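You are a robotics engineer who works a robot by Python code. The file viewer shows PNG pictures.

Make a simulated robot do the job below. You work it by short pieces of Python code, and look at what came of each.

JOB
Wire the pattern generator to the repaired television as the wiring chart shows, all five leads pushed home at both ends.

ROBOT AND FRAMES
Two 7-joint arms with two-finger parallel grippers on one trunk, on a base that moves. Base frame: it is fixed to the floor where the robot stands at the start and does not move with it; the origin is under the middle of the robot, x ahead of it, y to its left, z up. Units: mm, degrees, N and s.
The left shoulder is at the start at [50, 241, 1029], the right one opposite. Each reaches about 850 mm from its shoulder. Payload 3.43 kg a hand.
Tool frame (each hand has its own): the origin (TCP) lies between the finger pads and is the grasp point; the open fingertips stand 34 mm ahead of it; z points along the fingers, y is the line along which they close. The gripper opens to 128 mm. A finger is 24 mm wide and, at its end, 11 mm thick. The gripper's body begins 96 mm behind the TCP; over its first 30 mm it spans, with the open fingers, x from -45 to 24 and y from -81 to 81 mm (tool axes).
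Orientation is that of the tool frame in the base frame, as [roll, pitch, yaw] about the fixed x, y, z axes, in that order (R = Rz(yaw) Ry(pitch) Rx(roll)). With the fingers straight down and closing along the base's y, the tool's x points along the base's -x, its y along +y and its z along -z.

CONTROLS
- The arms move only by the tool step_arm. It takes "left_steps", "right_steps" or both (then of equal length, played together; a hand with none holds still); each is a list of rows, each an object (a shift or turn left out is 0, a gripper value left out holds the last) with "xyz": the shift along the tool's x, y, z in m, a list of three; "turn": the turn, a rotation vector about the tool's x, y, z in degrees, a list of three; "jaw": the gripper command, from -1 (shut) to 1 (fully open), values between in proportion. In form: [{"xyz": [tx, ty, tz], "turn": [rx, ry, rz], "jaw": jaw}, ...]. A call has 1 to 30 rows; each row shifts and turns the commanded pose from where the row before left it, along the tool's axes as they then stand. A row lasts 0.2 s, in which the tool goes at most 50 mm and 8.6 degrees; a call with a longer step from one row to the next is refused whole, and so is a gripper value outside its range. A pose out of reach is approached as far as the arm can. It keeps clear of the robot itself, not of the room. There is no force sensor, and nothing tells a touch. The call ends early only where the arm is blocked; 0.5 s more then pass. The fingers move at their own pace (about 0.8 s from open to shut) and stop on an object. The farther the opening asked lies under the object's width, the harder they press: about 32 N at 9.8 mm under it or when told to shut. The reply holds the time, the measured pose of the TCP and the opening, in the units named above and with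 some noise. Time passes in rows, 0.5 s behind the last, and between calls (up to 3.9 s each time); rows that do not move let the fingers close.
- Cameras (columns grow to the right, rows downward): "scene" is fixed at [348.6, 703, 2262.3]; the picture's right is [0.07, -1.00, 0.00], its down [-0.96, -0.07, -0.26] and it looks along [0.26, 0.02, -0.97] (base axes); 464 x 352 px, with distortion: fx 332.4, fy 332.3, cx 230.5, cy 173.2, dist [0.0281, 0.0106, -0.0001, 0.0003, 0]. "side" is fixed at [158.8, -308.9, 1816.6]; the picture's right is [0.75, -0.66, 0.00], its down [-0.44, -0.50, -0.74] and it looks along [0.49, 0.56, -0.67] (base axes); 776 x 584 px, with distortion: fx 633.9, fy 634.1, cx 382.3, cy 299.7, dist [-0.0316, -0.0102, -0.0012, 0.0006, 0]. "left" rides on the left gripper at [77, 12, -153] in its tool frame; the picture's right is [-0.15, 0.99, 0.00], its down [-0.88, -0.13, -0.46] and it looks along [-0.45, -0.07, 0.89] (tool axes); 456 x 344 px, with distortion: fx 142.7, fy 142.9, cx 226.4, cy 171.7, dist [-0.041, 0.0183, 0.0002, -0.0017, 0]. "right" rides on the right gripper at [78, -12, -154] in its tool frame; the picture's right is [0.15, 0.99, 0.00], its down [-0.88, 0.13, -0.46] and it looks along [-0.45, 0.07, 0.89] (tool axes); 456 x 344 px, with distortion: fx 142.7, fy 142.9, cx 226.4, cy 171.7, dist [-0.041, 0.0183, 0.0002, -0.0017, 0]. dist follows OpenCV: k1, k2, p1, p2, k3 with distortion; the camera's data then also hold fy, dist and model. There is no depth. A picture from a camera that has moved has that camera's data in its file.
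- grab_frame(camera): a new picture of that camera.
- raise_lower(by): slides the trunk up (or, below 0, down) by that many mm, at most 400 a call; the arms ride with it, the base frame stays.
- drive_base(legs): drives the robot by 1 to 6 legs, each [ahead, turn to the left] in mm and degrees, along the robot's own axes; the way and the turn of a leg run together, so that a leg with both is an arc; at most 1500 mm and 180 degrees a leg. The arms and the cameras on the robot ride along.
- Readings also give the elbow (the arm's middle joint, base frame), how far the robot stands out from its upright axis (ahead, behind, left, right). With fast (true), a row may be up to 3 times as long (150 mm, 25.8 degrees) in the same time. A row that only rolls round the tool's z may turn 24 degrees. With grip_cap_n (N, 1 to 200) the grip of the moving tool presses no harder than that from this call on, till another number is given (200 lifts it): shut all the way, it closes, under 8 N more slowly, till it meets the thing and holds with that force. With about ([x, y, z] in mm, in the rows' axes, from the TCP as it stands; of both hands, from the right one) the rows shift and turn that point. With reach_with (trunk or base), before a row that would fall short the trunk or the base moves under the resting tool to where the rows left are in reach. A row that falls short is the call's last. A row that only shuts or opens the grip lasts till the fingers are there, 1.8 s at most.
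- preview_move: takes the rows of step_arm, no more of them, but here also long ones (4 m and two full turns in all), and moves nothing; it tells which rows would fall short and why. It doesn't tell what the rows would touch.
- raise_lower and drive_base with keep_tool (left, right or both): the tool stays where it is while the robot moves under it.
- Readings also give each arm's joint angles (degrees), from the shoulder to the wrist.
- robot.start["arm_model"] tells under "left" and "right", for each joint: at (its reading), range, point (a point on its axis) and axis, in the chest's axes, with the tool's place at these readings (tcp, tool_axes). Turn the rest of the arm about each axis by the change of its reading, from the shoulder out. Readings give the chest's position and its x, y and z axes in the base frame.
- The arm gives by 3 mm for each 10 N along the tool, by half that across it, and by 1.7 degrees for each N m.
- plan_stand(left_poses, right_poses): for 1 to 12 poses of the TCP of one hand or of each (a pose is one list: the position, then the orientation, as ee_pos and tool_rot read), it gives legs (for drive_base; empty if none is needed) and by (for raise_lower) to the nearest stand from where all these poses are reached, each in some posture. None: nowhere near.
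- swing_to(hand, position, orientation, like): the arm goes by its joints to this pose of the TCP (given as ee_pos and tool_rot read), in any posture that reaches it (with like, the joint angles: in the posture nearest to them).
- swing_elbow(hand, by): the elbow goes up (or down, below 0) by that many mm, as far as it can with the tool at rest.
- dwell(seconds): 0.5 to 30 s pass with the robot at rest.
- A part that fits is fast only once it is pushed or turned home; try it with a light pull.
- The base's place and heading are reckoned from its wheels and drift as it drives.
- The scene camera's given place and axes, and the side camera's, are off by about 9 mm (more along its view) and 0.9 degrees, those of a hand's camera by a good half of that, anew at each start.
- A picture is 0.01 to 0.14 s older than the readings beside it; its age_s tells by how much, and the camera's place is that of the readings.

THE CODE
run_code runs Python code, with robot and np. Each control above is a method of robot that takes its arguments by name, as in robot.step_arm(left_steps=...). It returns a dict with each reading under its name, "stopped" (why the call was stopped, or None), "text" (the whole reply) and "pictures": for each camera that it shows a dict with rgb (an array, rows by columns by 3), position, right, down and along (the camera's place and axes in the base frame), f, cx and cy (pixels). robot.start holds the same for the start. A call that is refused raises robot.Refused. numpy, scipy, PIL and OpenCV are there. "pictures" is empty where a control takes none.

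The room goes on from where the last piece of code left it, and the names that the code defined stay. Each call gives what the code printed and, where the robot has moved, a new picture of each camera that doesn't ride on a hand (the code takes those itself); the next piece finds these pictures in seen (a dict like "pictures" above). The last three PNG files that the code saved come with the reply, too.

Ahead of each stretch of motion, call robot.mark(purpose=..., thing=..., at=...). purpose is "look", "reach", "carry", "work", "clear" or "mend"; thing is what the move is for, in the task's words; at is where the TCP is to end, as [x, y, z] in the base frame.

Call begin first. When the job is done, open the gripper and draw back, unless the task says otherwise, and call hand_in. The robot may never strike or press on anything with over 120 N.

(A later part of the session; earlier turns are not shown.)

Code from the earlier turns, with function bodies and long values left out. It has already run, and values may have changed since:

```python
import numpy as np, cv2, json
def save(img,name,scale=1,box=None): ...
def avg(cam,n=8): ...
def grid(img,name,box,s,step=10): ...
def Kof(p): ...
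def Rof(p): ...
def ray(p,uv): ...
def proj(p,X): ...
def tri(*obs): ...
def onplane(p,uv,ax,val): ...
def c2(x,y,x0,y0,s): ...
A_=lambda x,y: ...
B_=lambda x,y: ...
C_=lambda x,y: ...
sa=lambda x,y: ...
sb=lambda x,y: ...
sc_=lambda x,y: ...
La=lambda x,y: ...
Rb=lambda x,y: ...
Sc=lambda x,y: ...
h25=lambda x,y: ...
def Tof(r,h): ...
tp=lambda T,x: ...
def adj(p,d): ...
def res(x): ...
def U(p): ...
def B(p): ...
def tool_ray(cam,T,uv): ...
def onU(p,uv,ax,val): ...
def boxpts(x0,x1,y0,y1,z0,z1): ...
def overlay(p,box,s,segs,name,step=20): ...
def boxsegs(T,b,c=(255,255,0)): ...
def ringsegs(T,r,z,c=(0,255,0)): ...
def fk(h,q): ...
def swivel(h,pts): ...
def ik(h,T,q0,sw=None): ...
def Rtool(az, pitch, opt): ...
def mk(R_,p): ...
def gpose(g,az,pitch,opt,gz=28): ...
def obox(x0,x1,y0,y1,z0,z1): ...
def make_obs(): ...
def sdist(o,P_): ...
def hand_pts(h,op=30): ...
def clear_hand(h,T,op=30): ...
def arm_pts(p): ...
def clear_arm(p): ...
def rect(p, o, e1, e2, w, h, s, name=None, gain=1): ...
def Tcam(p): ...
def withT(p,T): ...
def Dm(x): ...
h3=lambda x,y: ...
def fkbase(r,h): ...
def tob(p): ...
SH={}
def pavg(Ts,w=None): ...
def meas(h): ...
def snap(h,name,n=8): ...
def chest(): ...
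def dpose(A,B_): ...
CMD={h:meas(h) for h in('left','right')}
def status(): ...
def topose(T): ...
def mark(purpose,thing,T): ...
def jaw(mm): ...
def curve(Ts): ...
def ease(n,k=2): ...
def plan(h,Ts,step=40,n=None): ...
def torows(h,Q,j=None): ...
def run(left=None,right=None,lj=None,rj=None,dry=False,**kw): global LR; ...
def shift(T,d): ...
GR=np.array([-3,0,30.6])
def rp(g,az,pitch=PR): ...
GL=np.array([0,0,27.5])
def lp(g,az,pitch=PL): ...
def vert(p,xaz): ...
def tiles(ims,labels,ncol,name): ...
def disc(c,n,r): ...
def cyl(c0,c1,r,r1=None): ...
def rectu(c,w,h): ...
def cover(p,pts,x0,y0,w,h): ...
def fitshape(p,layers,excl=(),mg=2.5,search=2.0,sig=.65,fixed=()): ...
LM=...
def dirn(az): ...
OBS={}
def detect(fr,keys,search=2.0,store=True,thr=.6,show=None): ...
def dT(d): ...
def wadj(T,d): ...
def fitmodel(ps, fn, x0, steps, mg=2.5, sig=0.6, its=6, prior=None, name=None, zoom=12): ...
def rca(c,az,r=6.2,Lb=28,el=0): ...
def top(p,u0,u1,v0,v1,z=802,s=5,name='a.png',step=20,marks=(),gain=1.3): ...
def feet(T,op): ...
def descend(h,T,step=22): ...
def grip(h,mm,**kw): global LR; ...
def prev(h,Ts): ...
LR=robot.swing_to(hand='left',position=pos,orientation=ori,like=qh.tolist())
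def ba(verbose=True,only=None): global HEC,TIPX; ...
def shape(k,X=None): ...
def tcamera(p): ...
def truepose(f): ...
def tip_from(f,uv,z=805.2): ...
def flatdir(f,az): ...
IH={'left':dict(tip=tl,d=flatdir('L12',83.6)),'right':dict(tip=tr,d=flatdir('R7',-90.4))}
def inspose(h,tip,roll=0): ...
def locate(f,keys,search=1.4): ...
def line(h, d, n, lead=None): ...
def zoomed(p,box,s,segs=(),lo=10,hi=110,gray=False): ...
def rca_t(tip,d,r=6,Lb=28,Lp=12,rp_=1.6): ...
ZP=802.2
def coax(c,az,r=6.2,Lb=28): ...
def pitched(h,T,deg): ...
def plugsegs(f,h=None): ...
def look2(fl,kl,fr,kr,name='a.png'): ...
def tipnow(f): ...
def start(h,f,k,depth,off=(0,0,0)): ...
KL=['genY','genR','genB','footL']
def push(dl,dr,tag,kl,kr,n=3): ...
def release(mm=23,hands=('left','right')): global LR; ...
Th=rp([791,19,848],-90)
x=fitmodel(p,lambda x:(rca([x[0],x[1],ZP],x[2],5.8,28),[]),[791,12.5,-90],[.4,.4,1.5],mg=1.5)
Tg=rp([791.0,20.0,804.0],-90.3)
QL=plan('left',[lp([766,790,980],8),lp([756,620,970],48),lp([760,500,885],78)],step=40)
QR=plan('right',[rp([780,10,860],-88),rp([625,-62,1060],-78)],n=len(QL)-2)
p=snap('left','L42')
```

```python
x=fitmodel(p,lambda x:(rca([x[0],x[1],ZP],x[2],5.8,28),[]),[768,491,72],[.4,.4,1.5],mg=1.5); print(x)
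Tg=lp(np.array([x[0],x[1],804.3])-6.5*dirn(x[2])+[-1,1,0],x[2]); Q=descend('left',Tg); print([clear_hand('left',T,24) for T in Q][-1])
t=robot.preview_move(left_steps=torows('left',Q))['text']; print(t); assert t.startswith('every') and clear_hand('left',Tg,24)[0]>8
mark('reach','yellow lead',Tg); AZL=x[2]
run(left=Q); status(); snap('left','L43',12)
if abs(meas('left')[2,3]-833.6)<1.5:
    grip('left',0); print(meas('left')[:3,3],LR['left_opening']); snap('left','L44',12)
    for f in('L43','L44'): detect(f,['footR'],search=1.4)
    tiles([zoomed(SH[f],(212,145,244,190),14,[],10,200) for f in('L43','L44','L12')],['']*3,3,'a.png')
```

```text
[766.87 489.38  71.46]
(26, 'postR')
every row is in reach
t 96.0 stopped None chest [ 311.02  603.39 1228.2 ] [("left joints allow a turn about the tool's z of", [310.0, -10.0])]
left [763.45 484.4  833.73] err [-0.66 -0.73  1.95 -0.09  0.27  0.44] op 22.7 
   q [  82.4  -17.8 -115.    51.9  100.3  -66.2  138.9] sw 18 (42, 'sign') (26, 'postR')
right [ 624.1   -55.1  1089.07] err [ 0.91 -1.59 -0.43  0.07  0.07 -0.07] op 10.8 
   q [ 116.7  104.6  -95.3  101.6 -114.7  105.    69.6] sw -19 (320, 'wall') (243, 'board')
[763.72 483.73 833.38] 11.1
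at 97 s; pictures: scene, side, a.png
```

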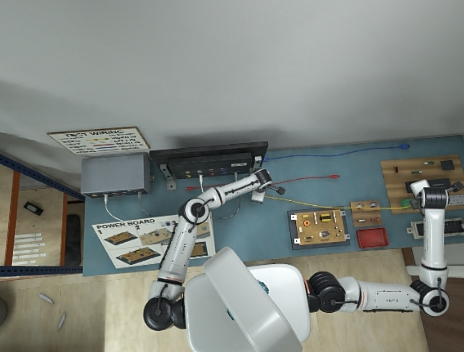

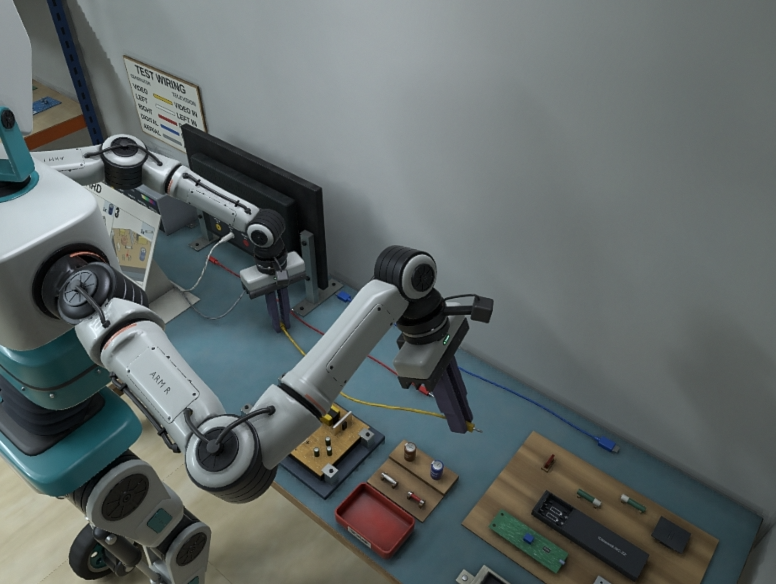

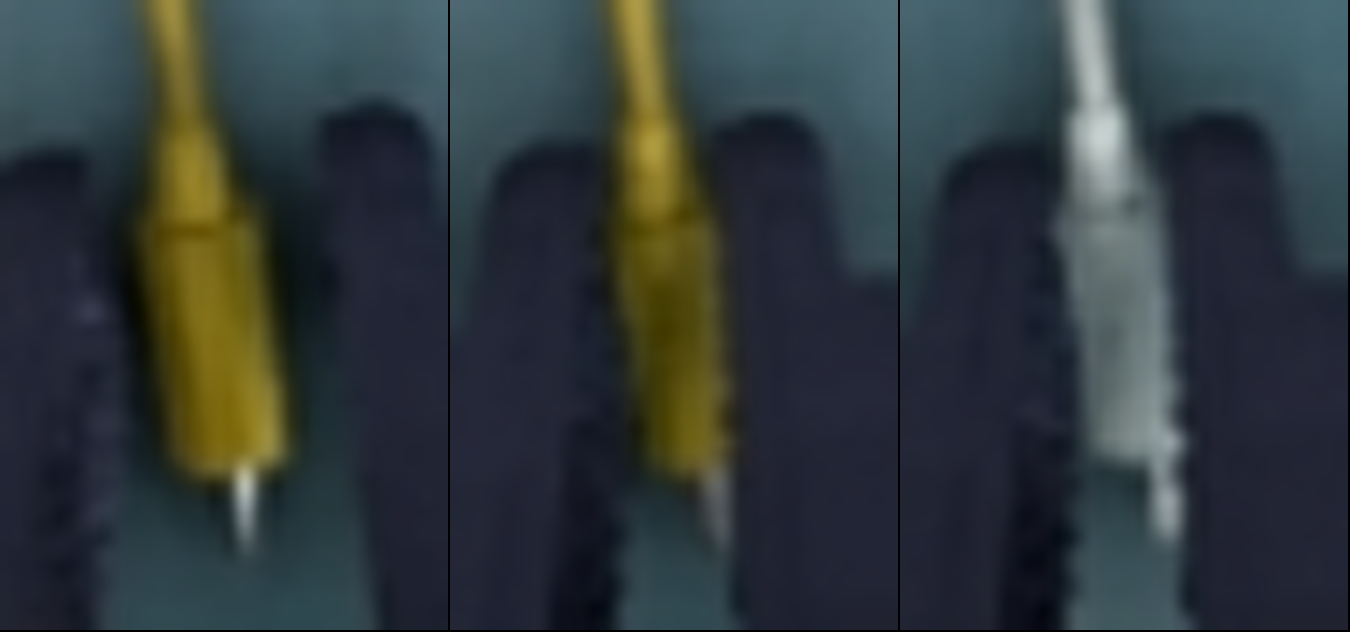

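```python
dl=flatdir('L44',AZL); dr=flatdir('R41',-90.3)
IH['left']=dict(tip=np.array([-34.43,.35,30.72])+1.3*dl,d=dl); IH['right']=dict(tip=np.array([28.25,.45,47.62])-.55*dr,d=dr); print(IH)
TLp=shift(pitched('left',inspose('left',LM['genY']-[5,0,0]),.4),[.5,1.3,.6]); TRp=shift(inspose('right',LM['tvYl']-[5,0,0],roll=9),[1,1.2,0])
QL=plan('left',[lp([760,488,865],70),lp([752,600,965],36),lp([768,800,985],0),lp([767,1060,950],0),shift(TLp,[-3,-12,45]),TLp],step=40)
QR=plan('right',[rp([670,70,1050],-72),rp([735,300,1005],-40),rp([785,540,960],-4),shift(TRp,[-6,-55,48]),shift(TRp,[-3,-6,22]),TRp],n=len(QL))
print(len(QL),len(QR),[round(np.linalg.norm(tp(a,GL)-tp(b,GR))) for a,b in zip(QL,QR)])
cl=[clear_hand('left',T,12)[0] for T in QL]; cr=[clear_hand('right',T,12)[0] for T in QR]; print(cl,cr)
print([tp(T,GR).round().tolist() for T in QR[-10:]])
def prev2(QL,QR,extra=15):
    a=QL[::2]+[QL[-1],shift(QL[-1],[extra,0,0])]; b=QR[::2]+[QR[-1],shift(QR[-1],[extra,0,0])]
    t=robot.preview_move(left_steps=torows('left',a),right_steps=torows('right',b))['text']; print(t[:400]); return t.startswith('every')
ok=prev2(QL,QR,24)
if ok and min(cl+cr)>10 and len(QL)<=30:
    mark('carry','yellow lead',TLp); run(left=QL,right=QR); status(); snap('left','L45',12); snap('right','R45',12)
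    locate('L45',['genR','genB','footL']); locate('R45',['tvYu','tvWu','tvRu','tvBu','footL','footR']); print(LM['genY'],LM['tvYl'])
    look2('L45','genY','R45','tvYl'); save(SH['L45']['rgb'],'l.png',2.5); save(SH['R45']['rgb'],'r.png',2.5)
```

```text
{'left': {'tip': array([-35.73,   0.35,  30.67]), 'd': array([-1.  ,  0.  , -0.04])}, 'right': {'tip': array([27.74,  0.45, 47.41]), 'd': array([0.93, 0.  , 0.37])}}
25 25 [601, 567, 524, 491, 467, 450, 437, 426, 420, 419, 421, 424, 425, 426, 428, 430, 431, 431, 430, 429, 434, 435, 420, 415, 415]
[27, 28, 29, 26, 24, 27, 35, 42, 46, 47, 48, 50, 51, 50, 50, 60, 60, 54, 48, 41, 35, 32, 31, 29, 27] [234, 219, 200, 186, 178, 171, 165, 157, 151, 145, 141, 123, 111, 93, 73, 53, 48, 43, 39, 35, 32, 29, 27, 25, 23]
[[778.0, 493.0, 967.0], [784.0, 531.0, 961.0], [789.0, 570.0, 957.0], [793.0, 610.0, 954.0], [797.0, 650.0, 952.0], [801.0, 689.0, 948.0], [803.0, 726.0, 943.0], [805.0, 764.0, 927.0], [807.0, 777.0, 908.0], [809.0, 779.0, 895.0]]
every row is in reach
t 102.3 stopped None chest [ 313.01  603.16 1227.3 ] [("left joints allow a turn about the tool's z of", [160.0, -180.0]), ("right joints allow a turn about the tool's z of", [100.0, -260.0])]
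left [ 766.93 1189.35  884.2 ] err [-1.24 -1.05  0.63  0.12  0.1   0.26] op 11.1 
   q [  86.8   64.4 -108.1   58.    99.8  -73.4   -9.2] sw 18 (57, 'sign') (28, 'gen')
right [801.51 775.61 925.14] err [ 0.84  0.76  1.09  0.13 -0.15  0.08] op 10.8 
   q [  85.1  -10.4 -100.6   72.1 -114.3   69.7   92.9] sw 5 (54, 'sign') (23, 'housing')
cost 79.1 1028
outliers [('R13', 'redR', [0.9, 0.3]), ('R33', 'tvYu', [0.9, 0.1])]
L45 ['genR', 'genB', 'footL'] adj [ 0.16 -0.5   0.37 -0.03 -0.01  0.02] tip [ 801.8  1189.43  852.76] dir [1.   0.   0.01]
cost 82.0 1044
outliers [('R13', 'redR', [0.9, 0.3]), ('R33', 'tvYu', [0.9, 0.1])]
R45 ['tvYu', 'tvWu', 'tvRu', 'tvBu', 'footL'] adj [-0.32 -0.63 -0.44  0.01  0.   -0.02] tip [844.75 779.92 891.59] dir [1. 0. 0.]
[ 807.46 1189.57  851.5 ] [848.11 778.49 891.25]
at 102 s; pictures: scene, side, a.png, l.png, r.png
```

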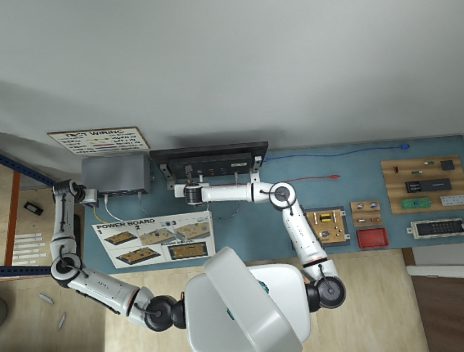

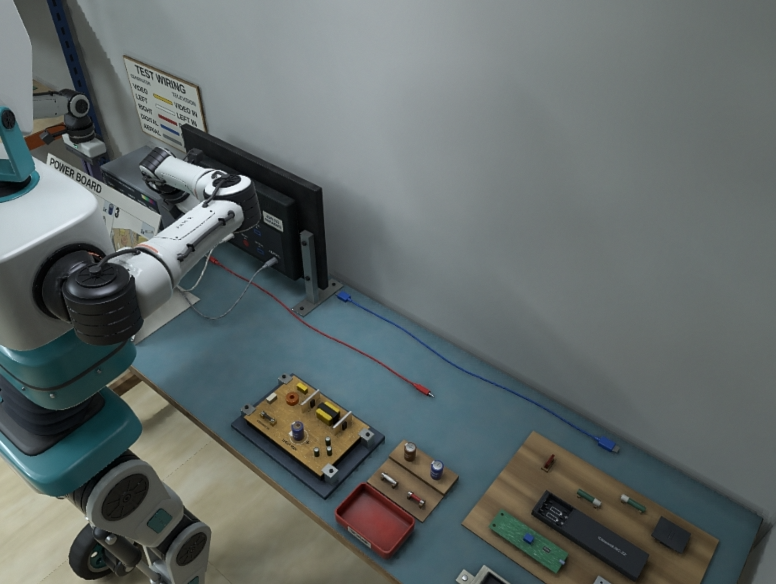

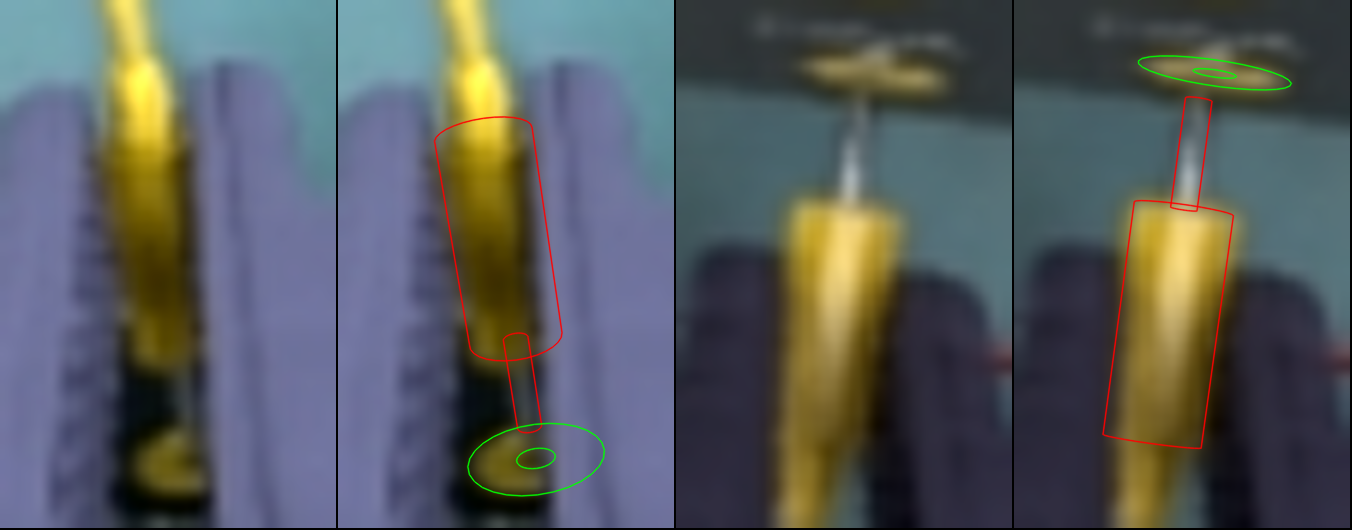

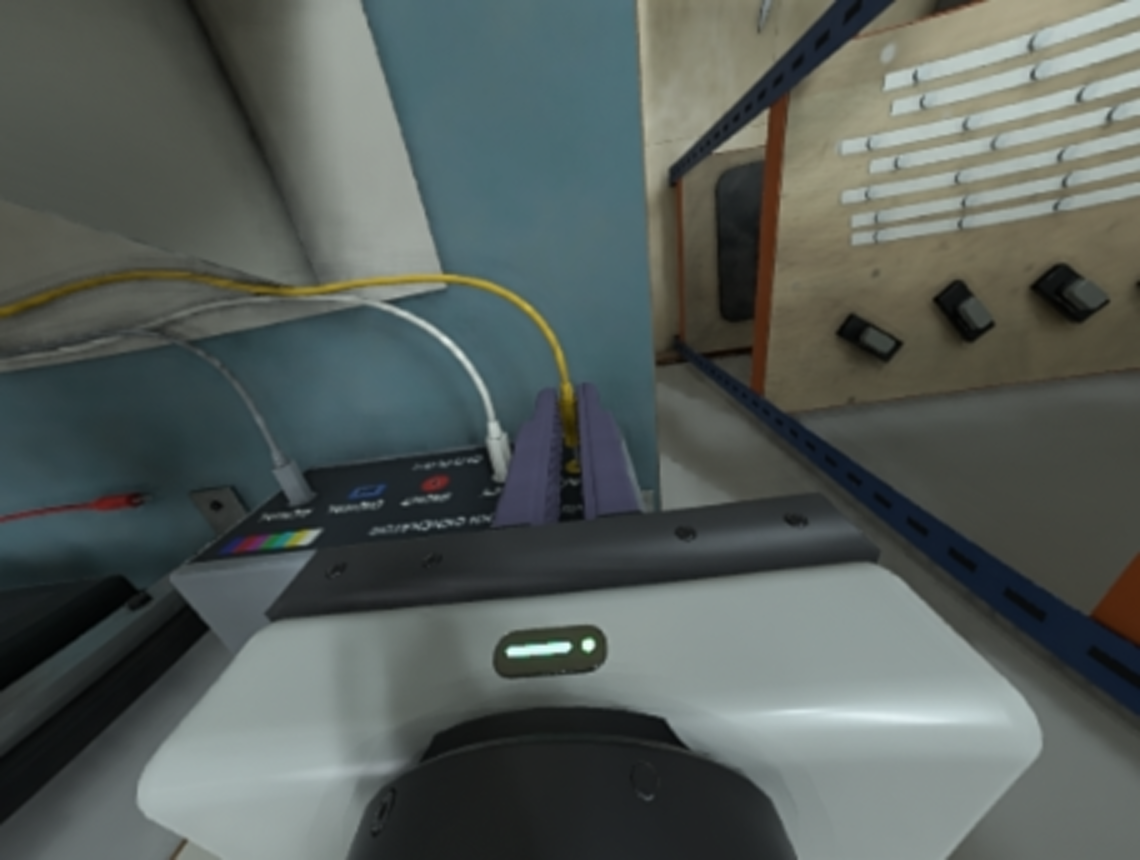

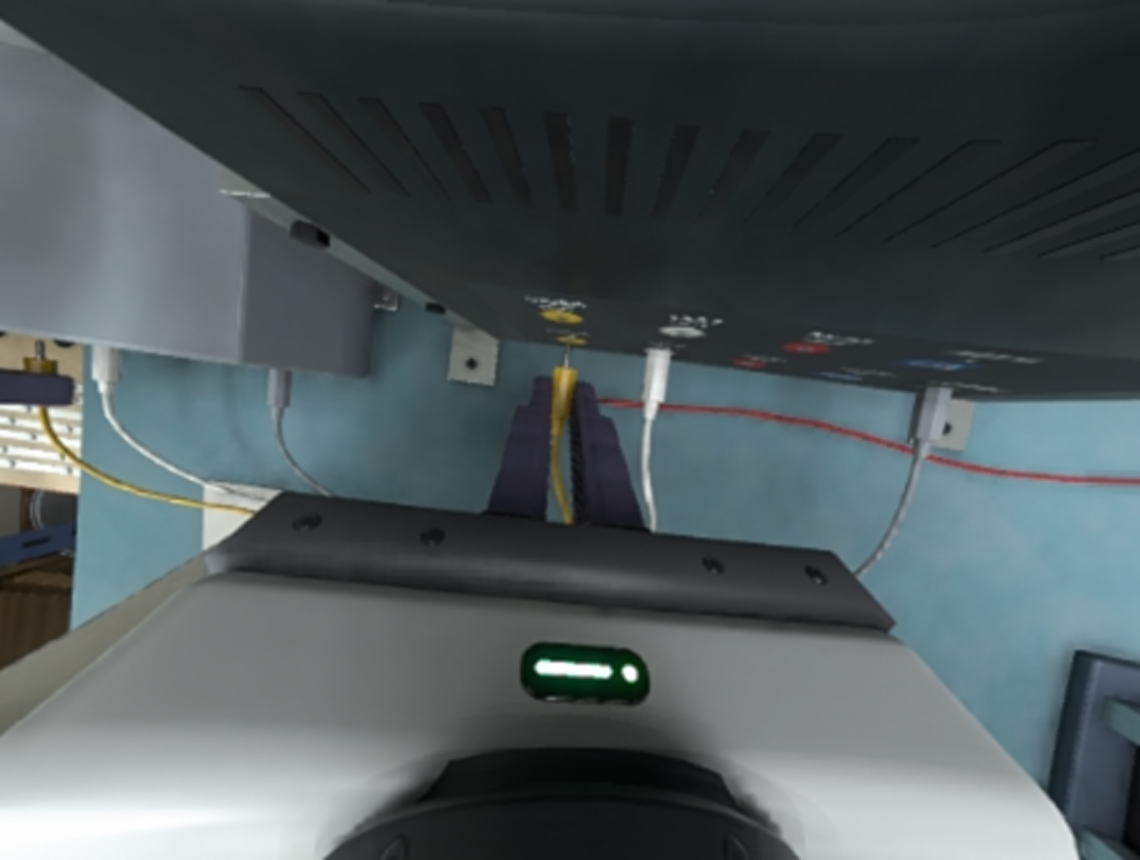

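```python
REF={'left':[('L22',[-34.43,.31,30.72],'genW'),('L38',[-26.13,.3,30.1],'genA')],'right':[('R26',[28.25,.51,47.62],'tvWl'),('R38',[22.7,.2,45.27],'tvA')]}
def offs(h):
    o=np.array([tp(truepose(f),t)-LM[k] for f,t,k in REF[h]]); print(h,'seated offsets',o.round(2).tolist()); o=o.mean(0); o[0]=0; return o
QL=start('left','L45','genY',3.5,offs('left')); QR=start('right','R45','tvYl',3.5,offs('right'))
mark('work','yellow lead',QL[-1]); run(left=QL,right=QR)
KL=['genR','genB','footL']; KR=['tvYu','tvWu','tvRu','footL']
def check(tag,kl,kr):
    import io,contextlib
    fs=[(h,f,ks) for h,f,ks in(('left','L'+tag,kl),('right','R'+tag,kr)) if ks]
    for h,f,ks in fs: snap(h,f,10); detect(f,ks,search=1.4,thr=.75)
    with contextlib.redirect_stdout(io.StringIO()): ba(False)
    for h,f,ks in fs: print(f,[k for g,k in OBS if g==f],'tip',tipnow(f),'err',dpose(CMD[h],truepose(f)),'op',LR[h+'_opening'])
    return {h:tipnow(f) for h,f,ks in fs}
o=check('46',KL,KR); print(LM['genY'],LM['tvYl']); look2('L46','genY','R46','tvYl')
```

```text
left seated offsets [[12.5, -0.04, -0.52], [7.78, -0.19, -0.57]]
left correction [ 5.65  0.01 -1.81]
right seated offsets [[13.57, 0.09, -0.79], [9.88, 0.22, -0.47]]
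right correction [ 3.35 -1.28 -0.97]
L46 ['genR', 'genB', 'footL'] tip [ 808.81 1188.91  849.94] err [-3.13 -2.16  0.09  0.11  0.26  0.39] op 11.1
R46 ['tvYu', 'tvWu', 'tvRu', 'footL'] tip [849.56 778.96 890.75] err [-1.47  0.3   0.82  0.23 -0.07  0.19] op 10.8
[ 807.37 1189.63  851.77] [848.07 778.53 891.55]
at 104 s; pictures: scene, side, a.png
```

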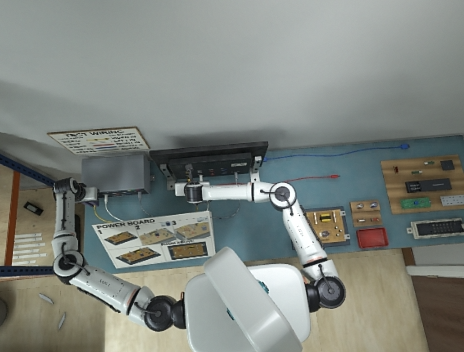

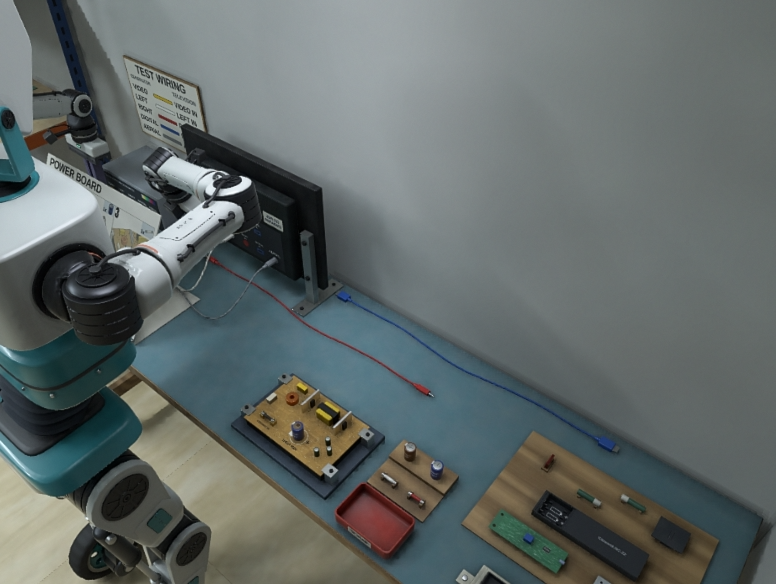

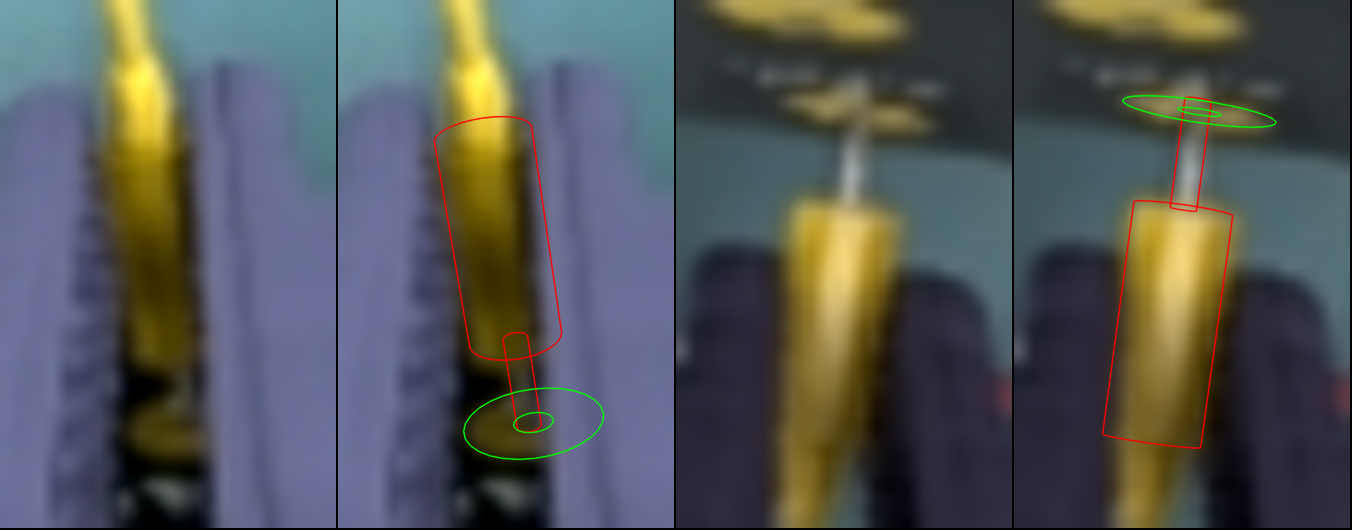

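```python
run(left=line('left',[3,0,0],3,[0,.6,1.0]),right=line('right',[3,0,0],3,[0,-.3,0]))
o=check('47',KL,KR); look2('L47','genY','R47','tvYl')
```

```text
L47 ['genR', 'genB', 'footL'] tip [ 810.46 1189.38  850.36] err [-4.5  -1.89 -0.5  -0.18  0.23 -0.01] op 11.1
R47 ['tvYu', 'tvWu', 'tvRu', 'footL'] tip [851.58 779.09 891.01] err [-2.42  0.75  1.13  0.15 -0.02  0.22] op 10.8
at 105 s; pictures: scene, side, a.png
```

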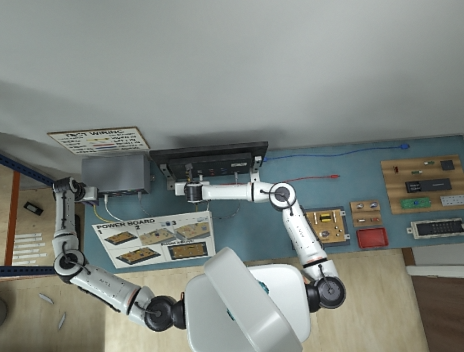

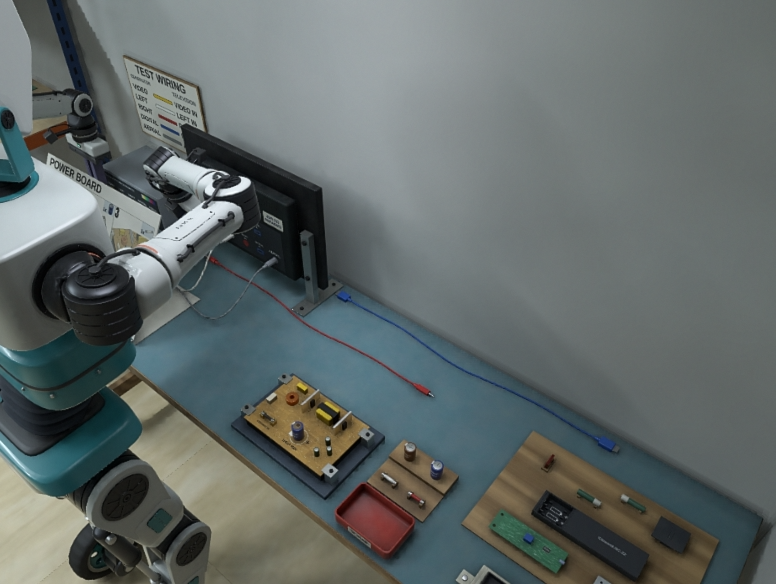

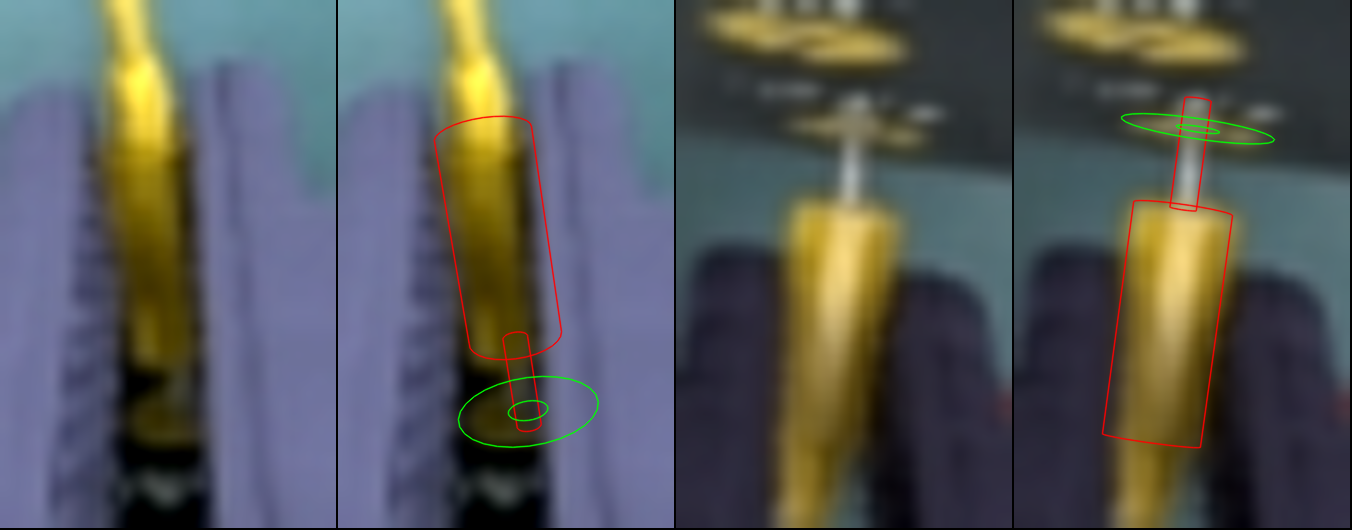

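```python
mark('work','yellow lead',shift(CMD['left'],[12.5,0,0]))
run(left=line('left',[12.6,0,0],5),right=line('right',[13.6,0,-1.2],5))
o=check('48',KL,['tvYu','tvWu','footL']); look2('L48','genY','R48','tvYl'); print(o['left']-LM['genY'],o['right']-LM['tvYl'])
if o['left'][0]-LM['genY'][0]>11.8 and o['right'][0]-LM['tvYl'][0]>12.7:
    el=dpose(CMD['left'],truepose('L48'))[0]; er=dpose(CMD['right'],truepose('R48'))[0]
    run(left=line('left',[el+1.1-1.8,0,0],3),right=line('right',[er-.5-1.5,0,1.2],3)); o=check('49',KL,['tvYu','tvWu','footL'])
```

```text
L48 ['genR', 'genB', 'footL'] tip [ 819.67 1189.57  850.4 ] err [-7.55 -1.65 -0.11 -0.29  0.83  0.02] op 11.1
R48 ['tvYu', 'tvWu', 'footL'] tip [860.33 779.14 890.2 ] err [-7.1   0.81  1.74  0.15  0.27  0.21] op 10.8
[12.3  -0.13 -1.51] [12.29  0.6  -1.56]
at 107 s; pictures: scene, side, a.png
```

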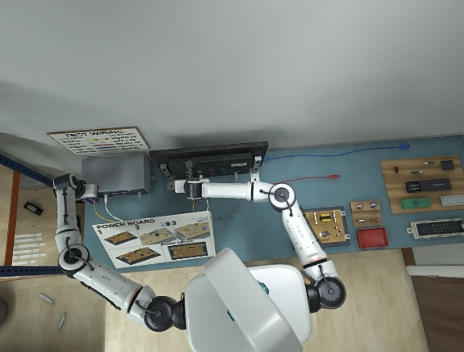

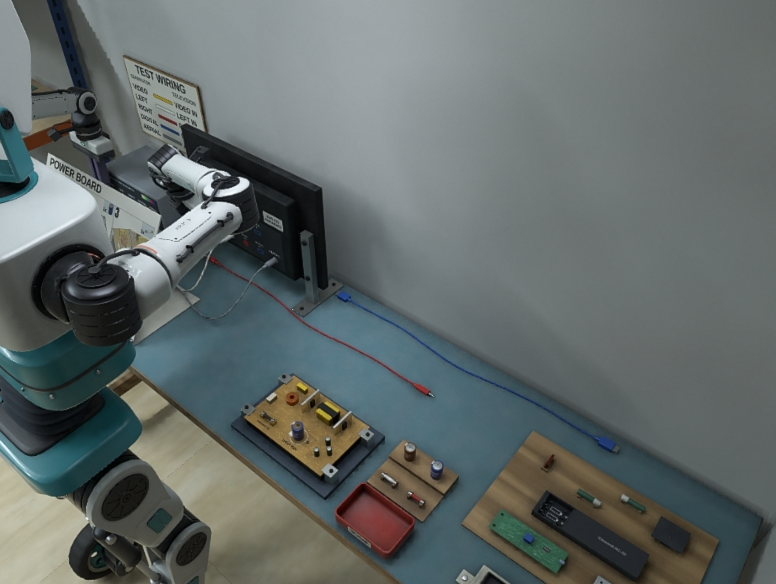

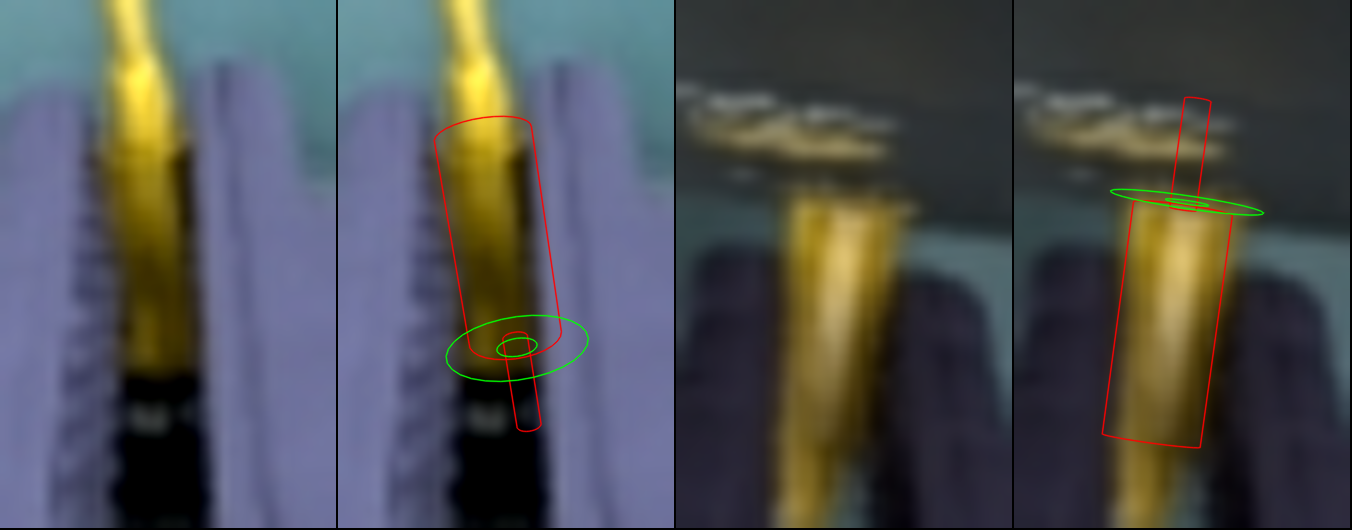

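```python
run(left=line('left',[-8.2,0,0],3),right=line('right',[2.5,.3,0],3))
o=check('49',KL,['tvYu','tvWu','footL']); look2('L49','genY','R49','tvYl'); print(o['left']-LM['genY'],o['right']-LM['tvYl'])
for f in('R48','R49'): print(f,[OBS[f,k] for k in('tvYu','tvWu','footL')])
for f in('L48','L49'): print(f,[OBS[f,k] for k in KL])
```

```text
L49 ['genR', 'genB', 'footL'] tip [ 819.78 1189.26  850.39] err [ 0.06 -2.09 -0.87 -0.12 -0.42  0.07] op 11.1
R49 ['tvYu', 'tvWu', 'footL'] tip [861.2  778.78 890.82] err [-8.46  0.28  2.72  0.04  0.74  0.12] op 10.8
[12.41 -0.44 -1.59] [13.15  0.24 -0.99]
R48 [array([220.79, 141.11]), array([269.31, 147.92]), array([186.66, 151.99])]
R49 [array([220.85, 142.43]), array([268.37, 149.  ]), array([186.55, 152.05])]
L48 [array([169.87, 184.06]), array([142.09, 187.63]), array([ 81.87, 195.93])]
L49 [array([169.86, 184.17]), array([141.84, 187.79]), array([ 81.34, 195.57])]
at 108 s; pictures: scene, side, a.png
```

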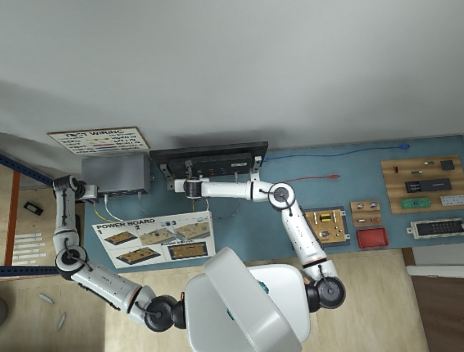

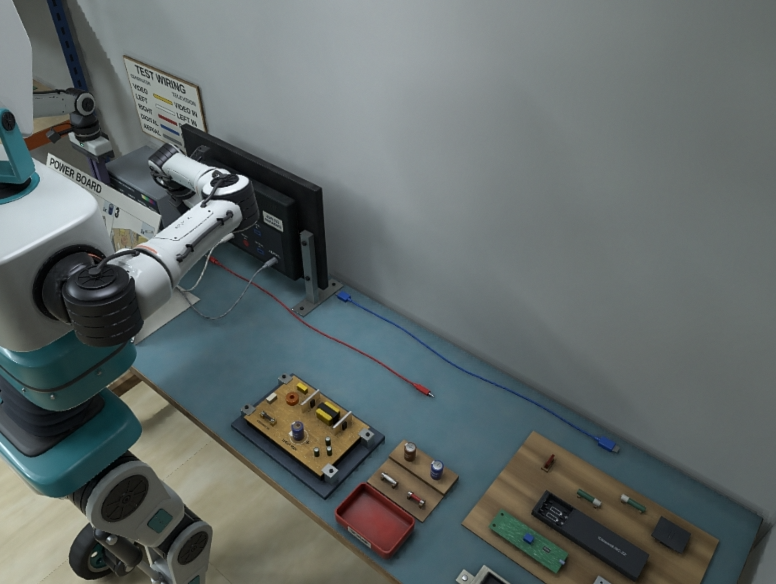

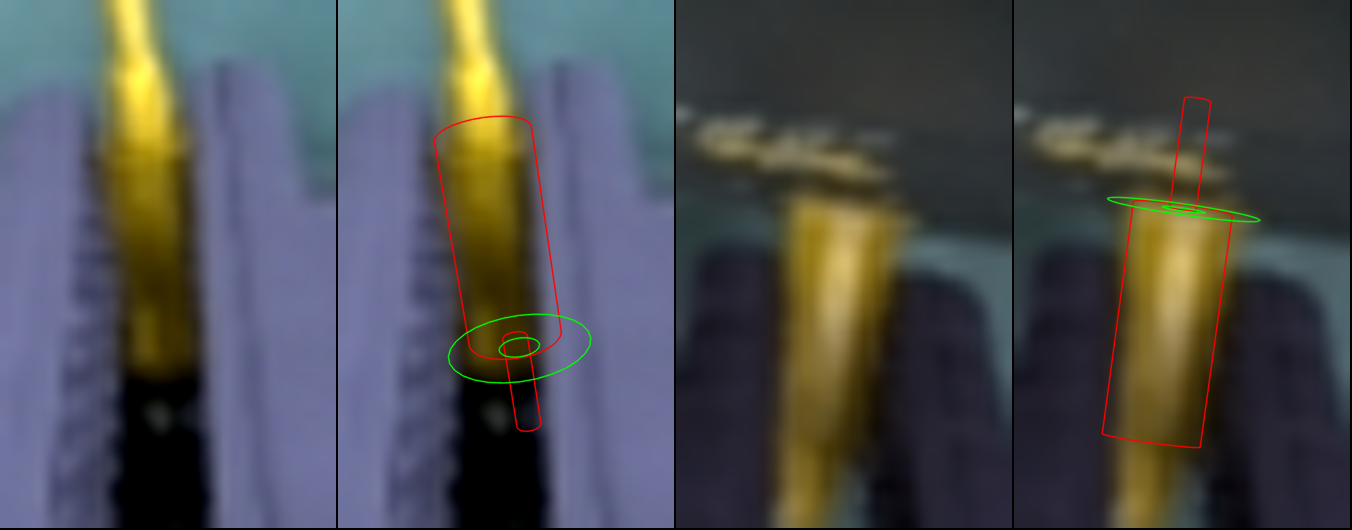

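```python
run(right=line('right',[-10.4,0,1.4],3)); o=check('50',None,['tvYu','tvWu','footL']); print(o['right']-LM['tvYl'])
print([(f,SH[f]['position'].round(1).tolist()) for f in('R45','R46','R47','R50','L45')])
def strip(f,k,s=10,gain=1.5):
    X=LM[k]; im=rect(SH[f],[X[0]+8,X[1]+15,X[2]],[0,-1,0],[-1,0,0],30,58,s,gain=gain)
    for d in(0,26,28,37): y=int((8+d)*s); cv2.line(im,(0,y),(25,y),(0,255,0) if d==0 else(255,255,0),1); cv2.line(im,(275,y),(300,y),(0,255,0) if d==0 else(255,255,0),1)
    return im
items=[('R45','tvWl'),('R45','tvA'),('R47','tvWl'),('R47','tvA'),('R38','tvA'),('R45','genW'),('R45','genA'),('L45','genA'),('L39','genW'),('L39','genA')]
tiles([strip(*i) for i in items],[' '.join(i) for i in items],5,'a.png')
```

```text
R50 ['tvYu', 'tvWu', 'footL'] tip [861.24 779.03 890.89] err [ 1.52  0.38  0.77  0.28 -0.05  0.14] op 10.8
[13.19  0.48 -0.98]
[('R45', [813.7, 757.7, 1098.0]), ('R46', [818.9, 756.3, 1096.9]), ('R47', [821.1, 756.6, 1097.3]), ('R50', [830.6, 756.1, 1097.1]), ('L45', [690.8, 1200.8, 1050.0])]
at 108 s; pictures: scene, side, a.png
```

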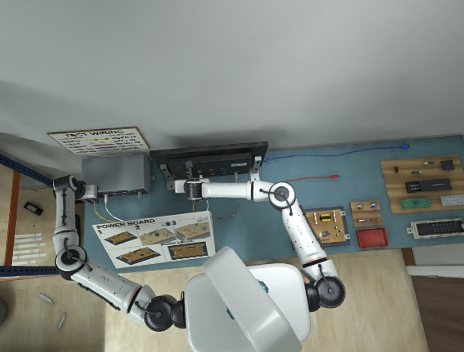

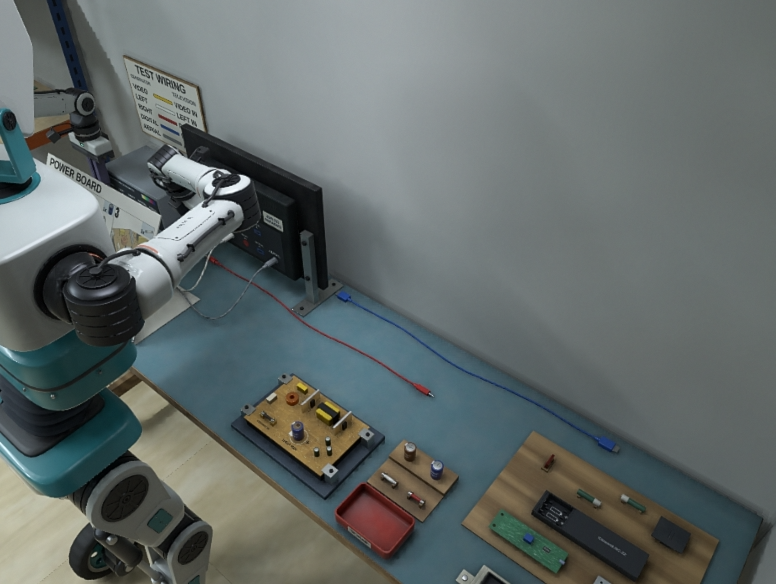

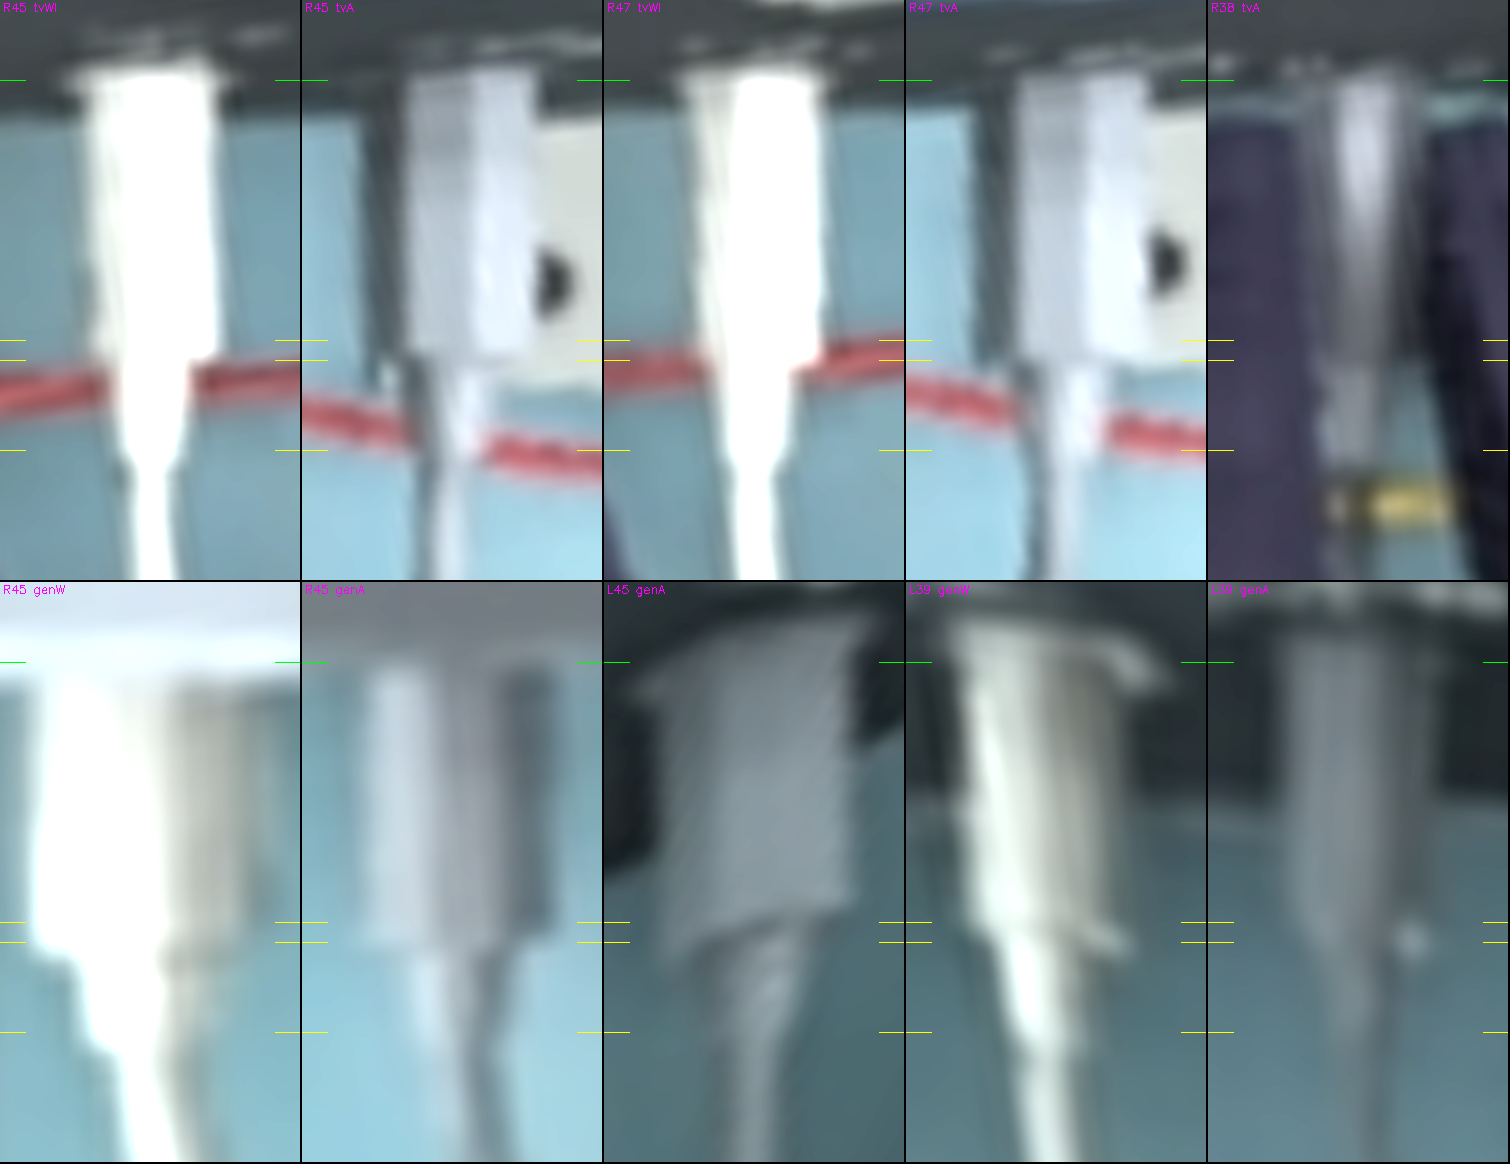

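```python
mark('clear','yellow lead',shift(CMD['right'],[-14,0,40])); release()
Th=rp([817,135.5,848],-89.3)
QR=plan('right',[shift(CMD['right'],[-14,-8,44]),rp([797,640,965],0),rp([785,420,960],-25),rp([808,220,915],-72),Th],step=42)
QL=plan('left',[shift(CMD['left'],[-8,0,44]),lp([768,1090,955],0),lp([768,960,968],0)],n=len(QR)-2)
cr=[clear_hand('right',T,23)[0] for T in QR]; cl=[clear_hand('left',T,23)[0] for T in QL]; print(len(QR),cr,cl); prev('right',QR)
assert min(cr+cl)>4
mark('reach','red lead',Th)
run(left=QL,right=QR); status(); p=snap('right','R51'); snap('left','L51',12)
x=fitmodel(p,lambda x:(rca([x[0],x[1],ZP],x[2],5.8,28),[]),[817,128.5,-89.3],[.4,.4,1.5],mg=1.5); print(x)
top(p,777,857,80,190,ZP,6,'b.png',10); save(SH['L51']['rgb'],'l.png',3)
```

```text
21 [13, 21, 27, 31, 35, 37, 38, 39, 43, 57, 68, 72, 76, 89, 94, 106, 107, 99, 92, 87, 85] [12, 15, 18, 21, 23, 26, 31, 37, 43, 46, 49, 51, 53, 55, 56, 57, 58, 58, 58]
every row is in reach
t 114.1 stopped None chest [ 312.38  603.06 1222.  ] [("left joints allow a turn about the tool's z of", [200.0, -140.0]), ("right joints allow a turn about the tool's z of", [50.0, -290.0])]
left [766.96 959.36 996.23] err [-2.   -0.64  0.74  0.02  0.04  0.02] op 23.2 
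   q [ 105.5   59.3 -108.8   96.4   98.3  -85.4   33.4] sw 9 (126, 'screen') (60, 'gen')
right [817.45 145.43 876.34] err [ 0.56  1.25 -1.16  0.18  0.2   0.14] op 22.8 
   q [  86.8   57.3 -108.7   83.3 -108.8   79.8  122.4] sw 15 (109, 'wall') (84, 'wall')
[817.21 128.13 -90.97]
at 114 s; pictures: scene, side, b.png, l.png
```

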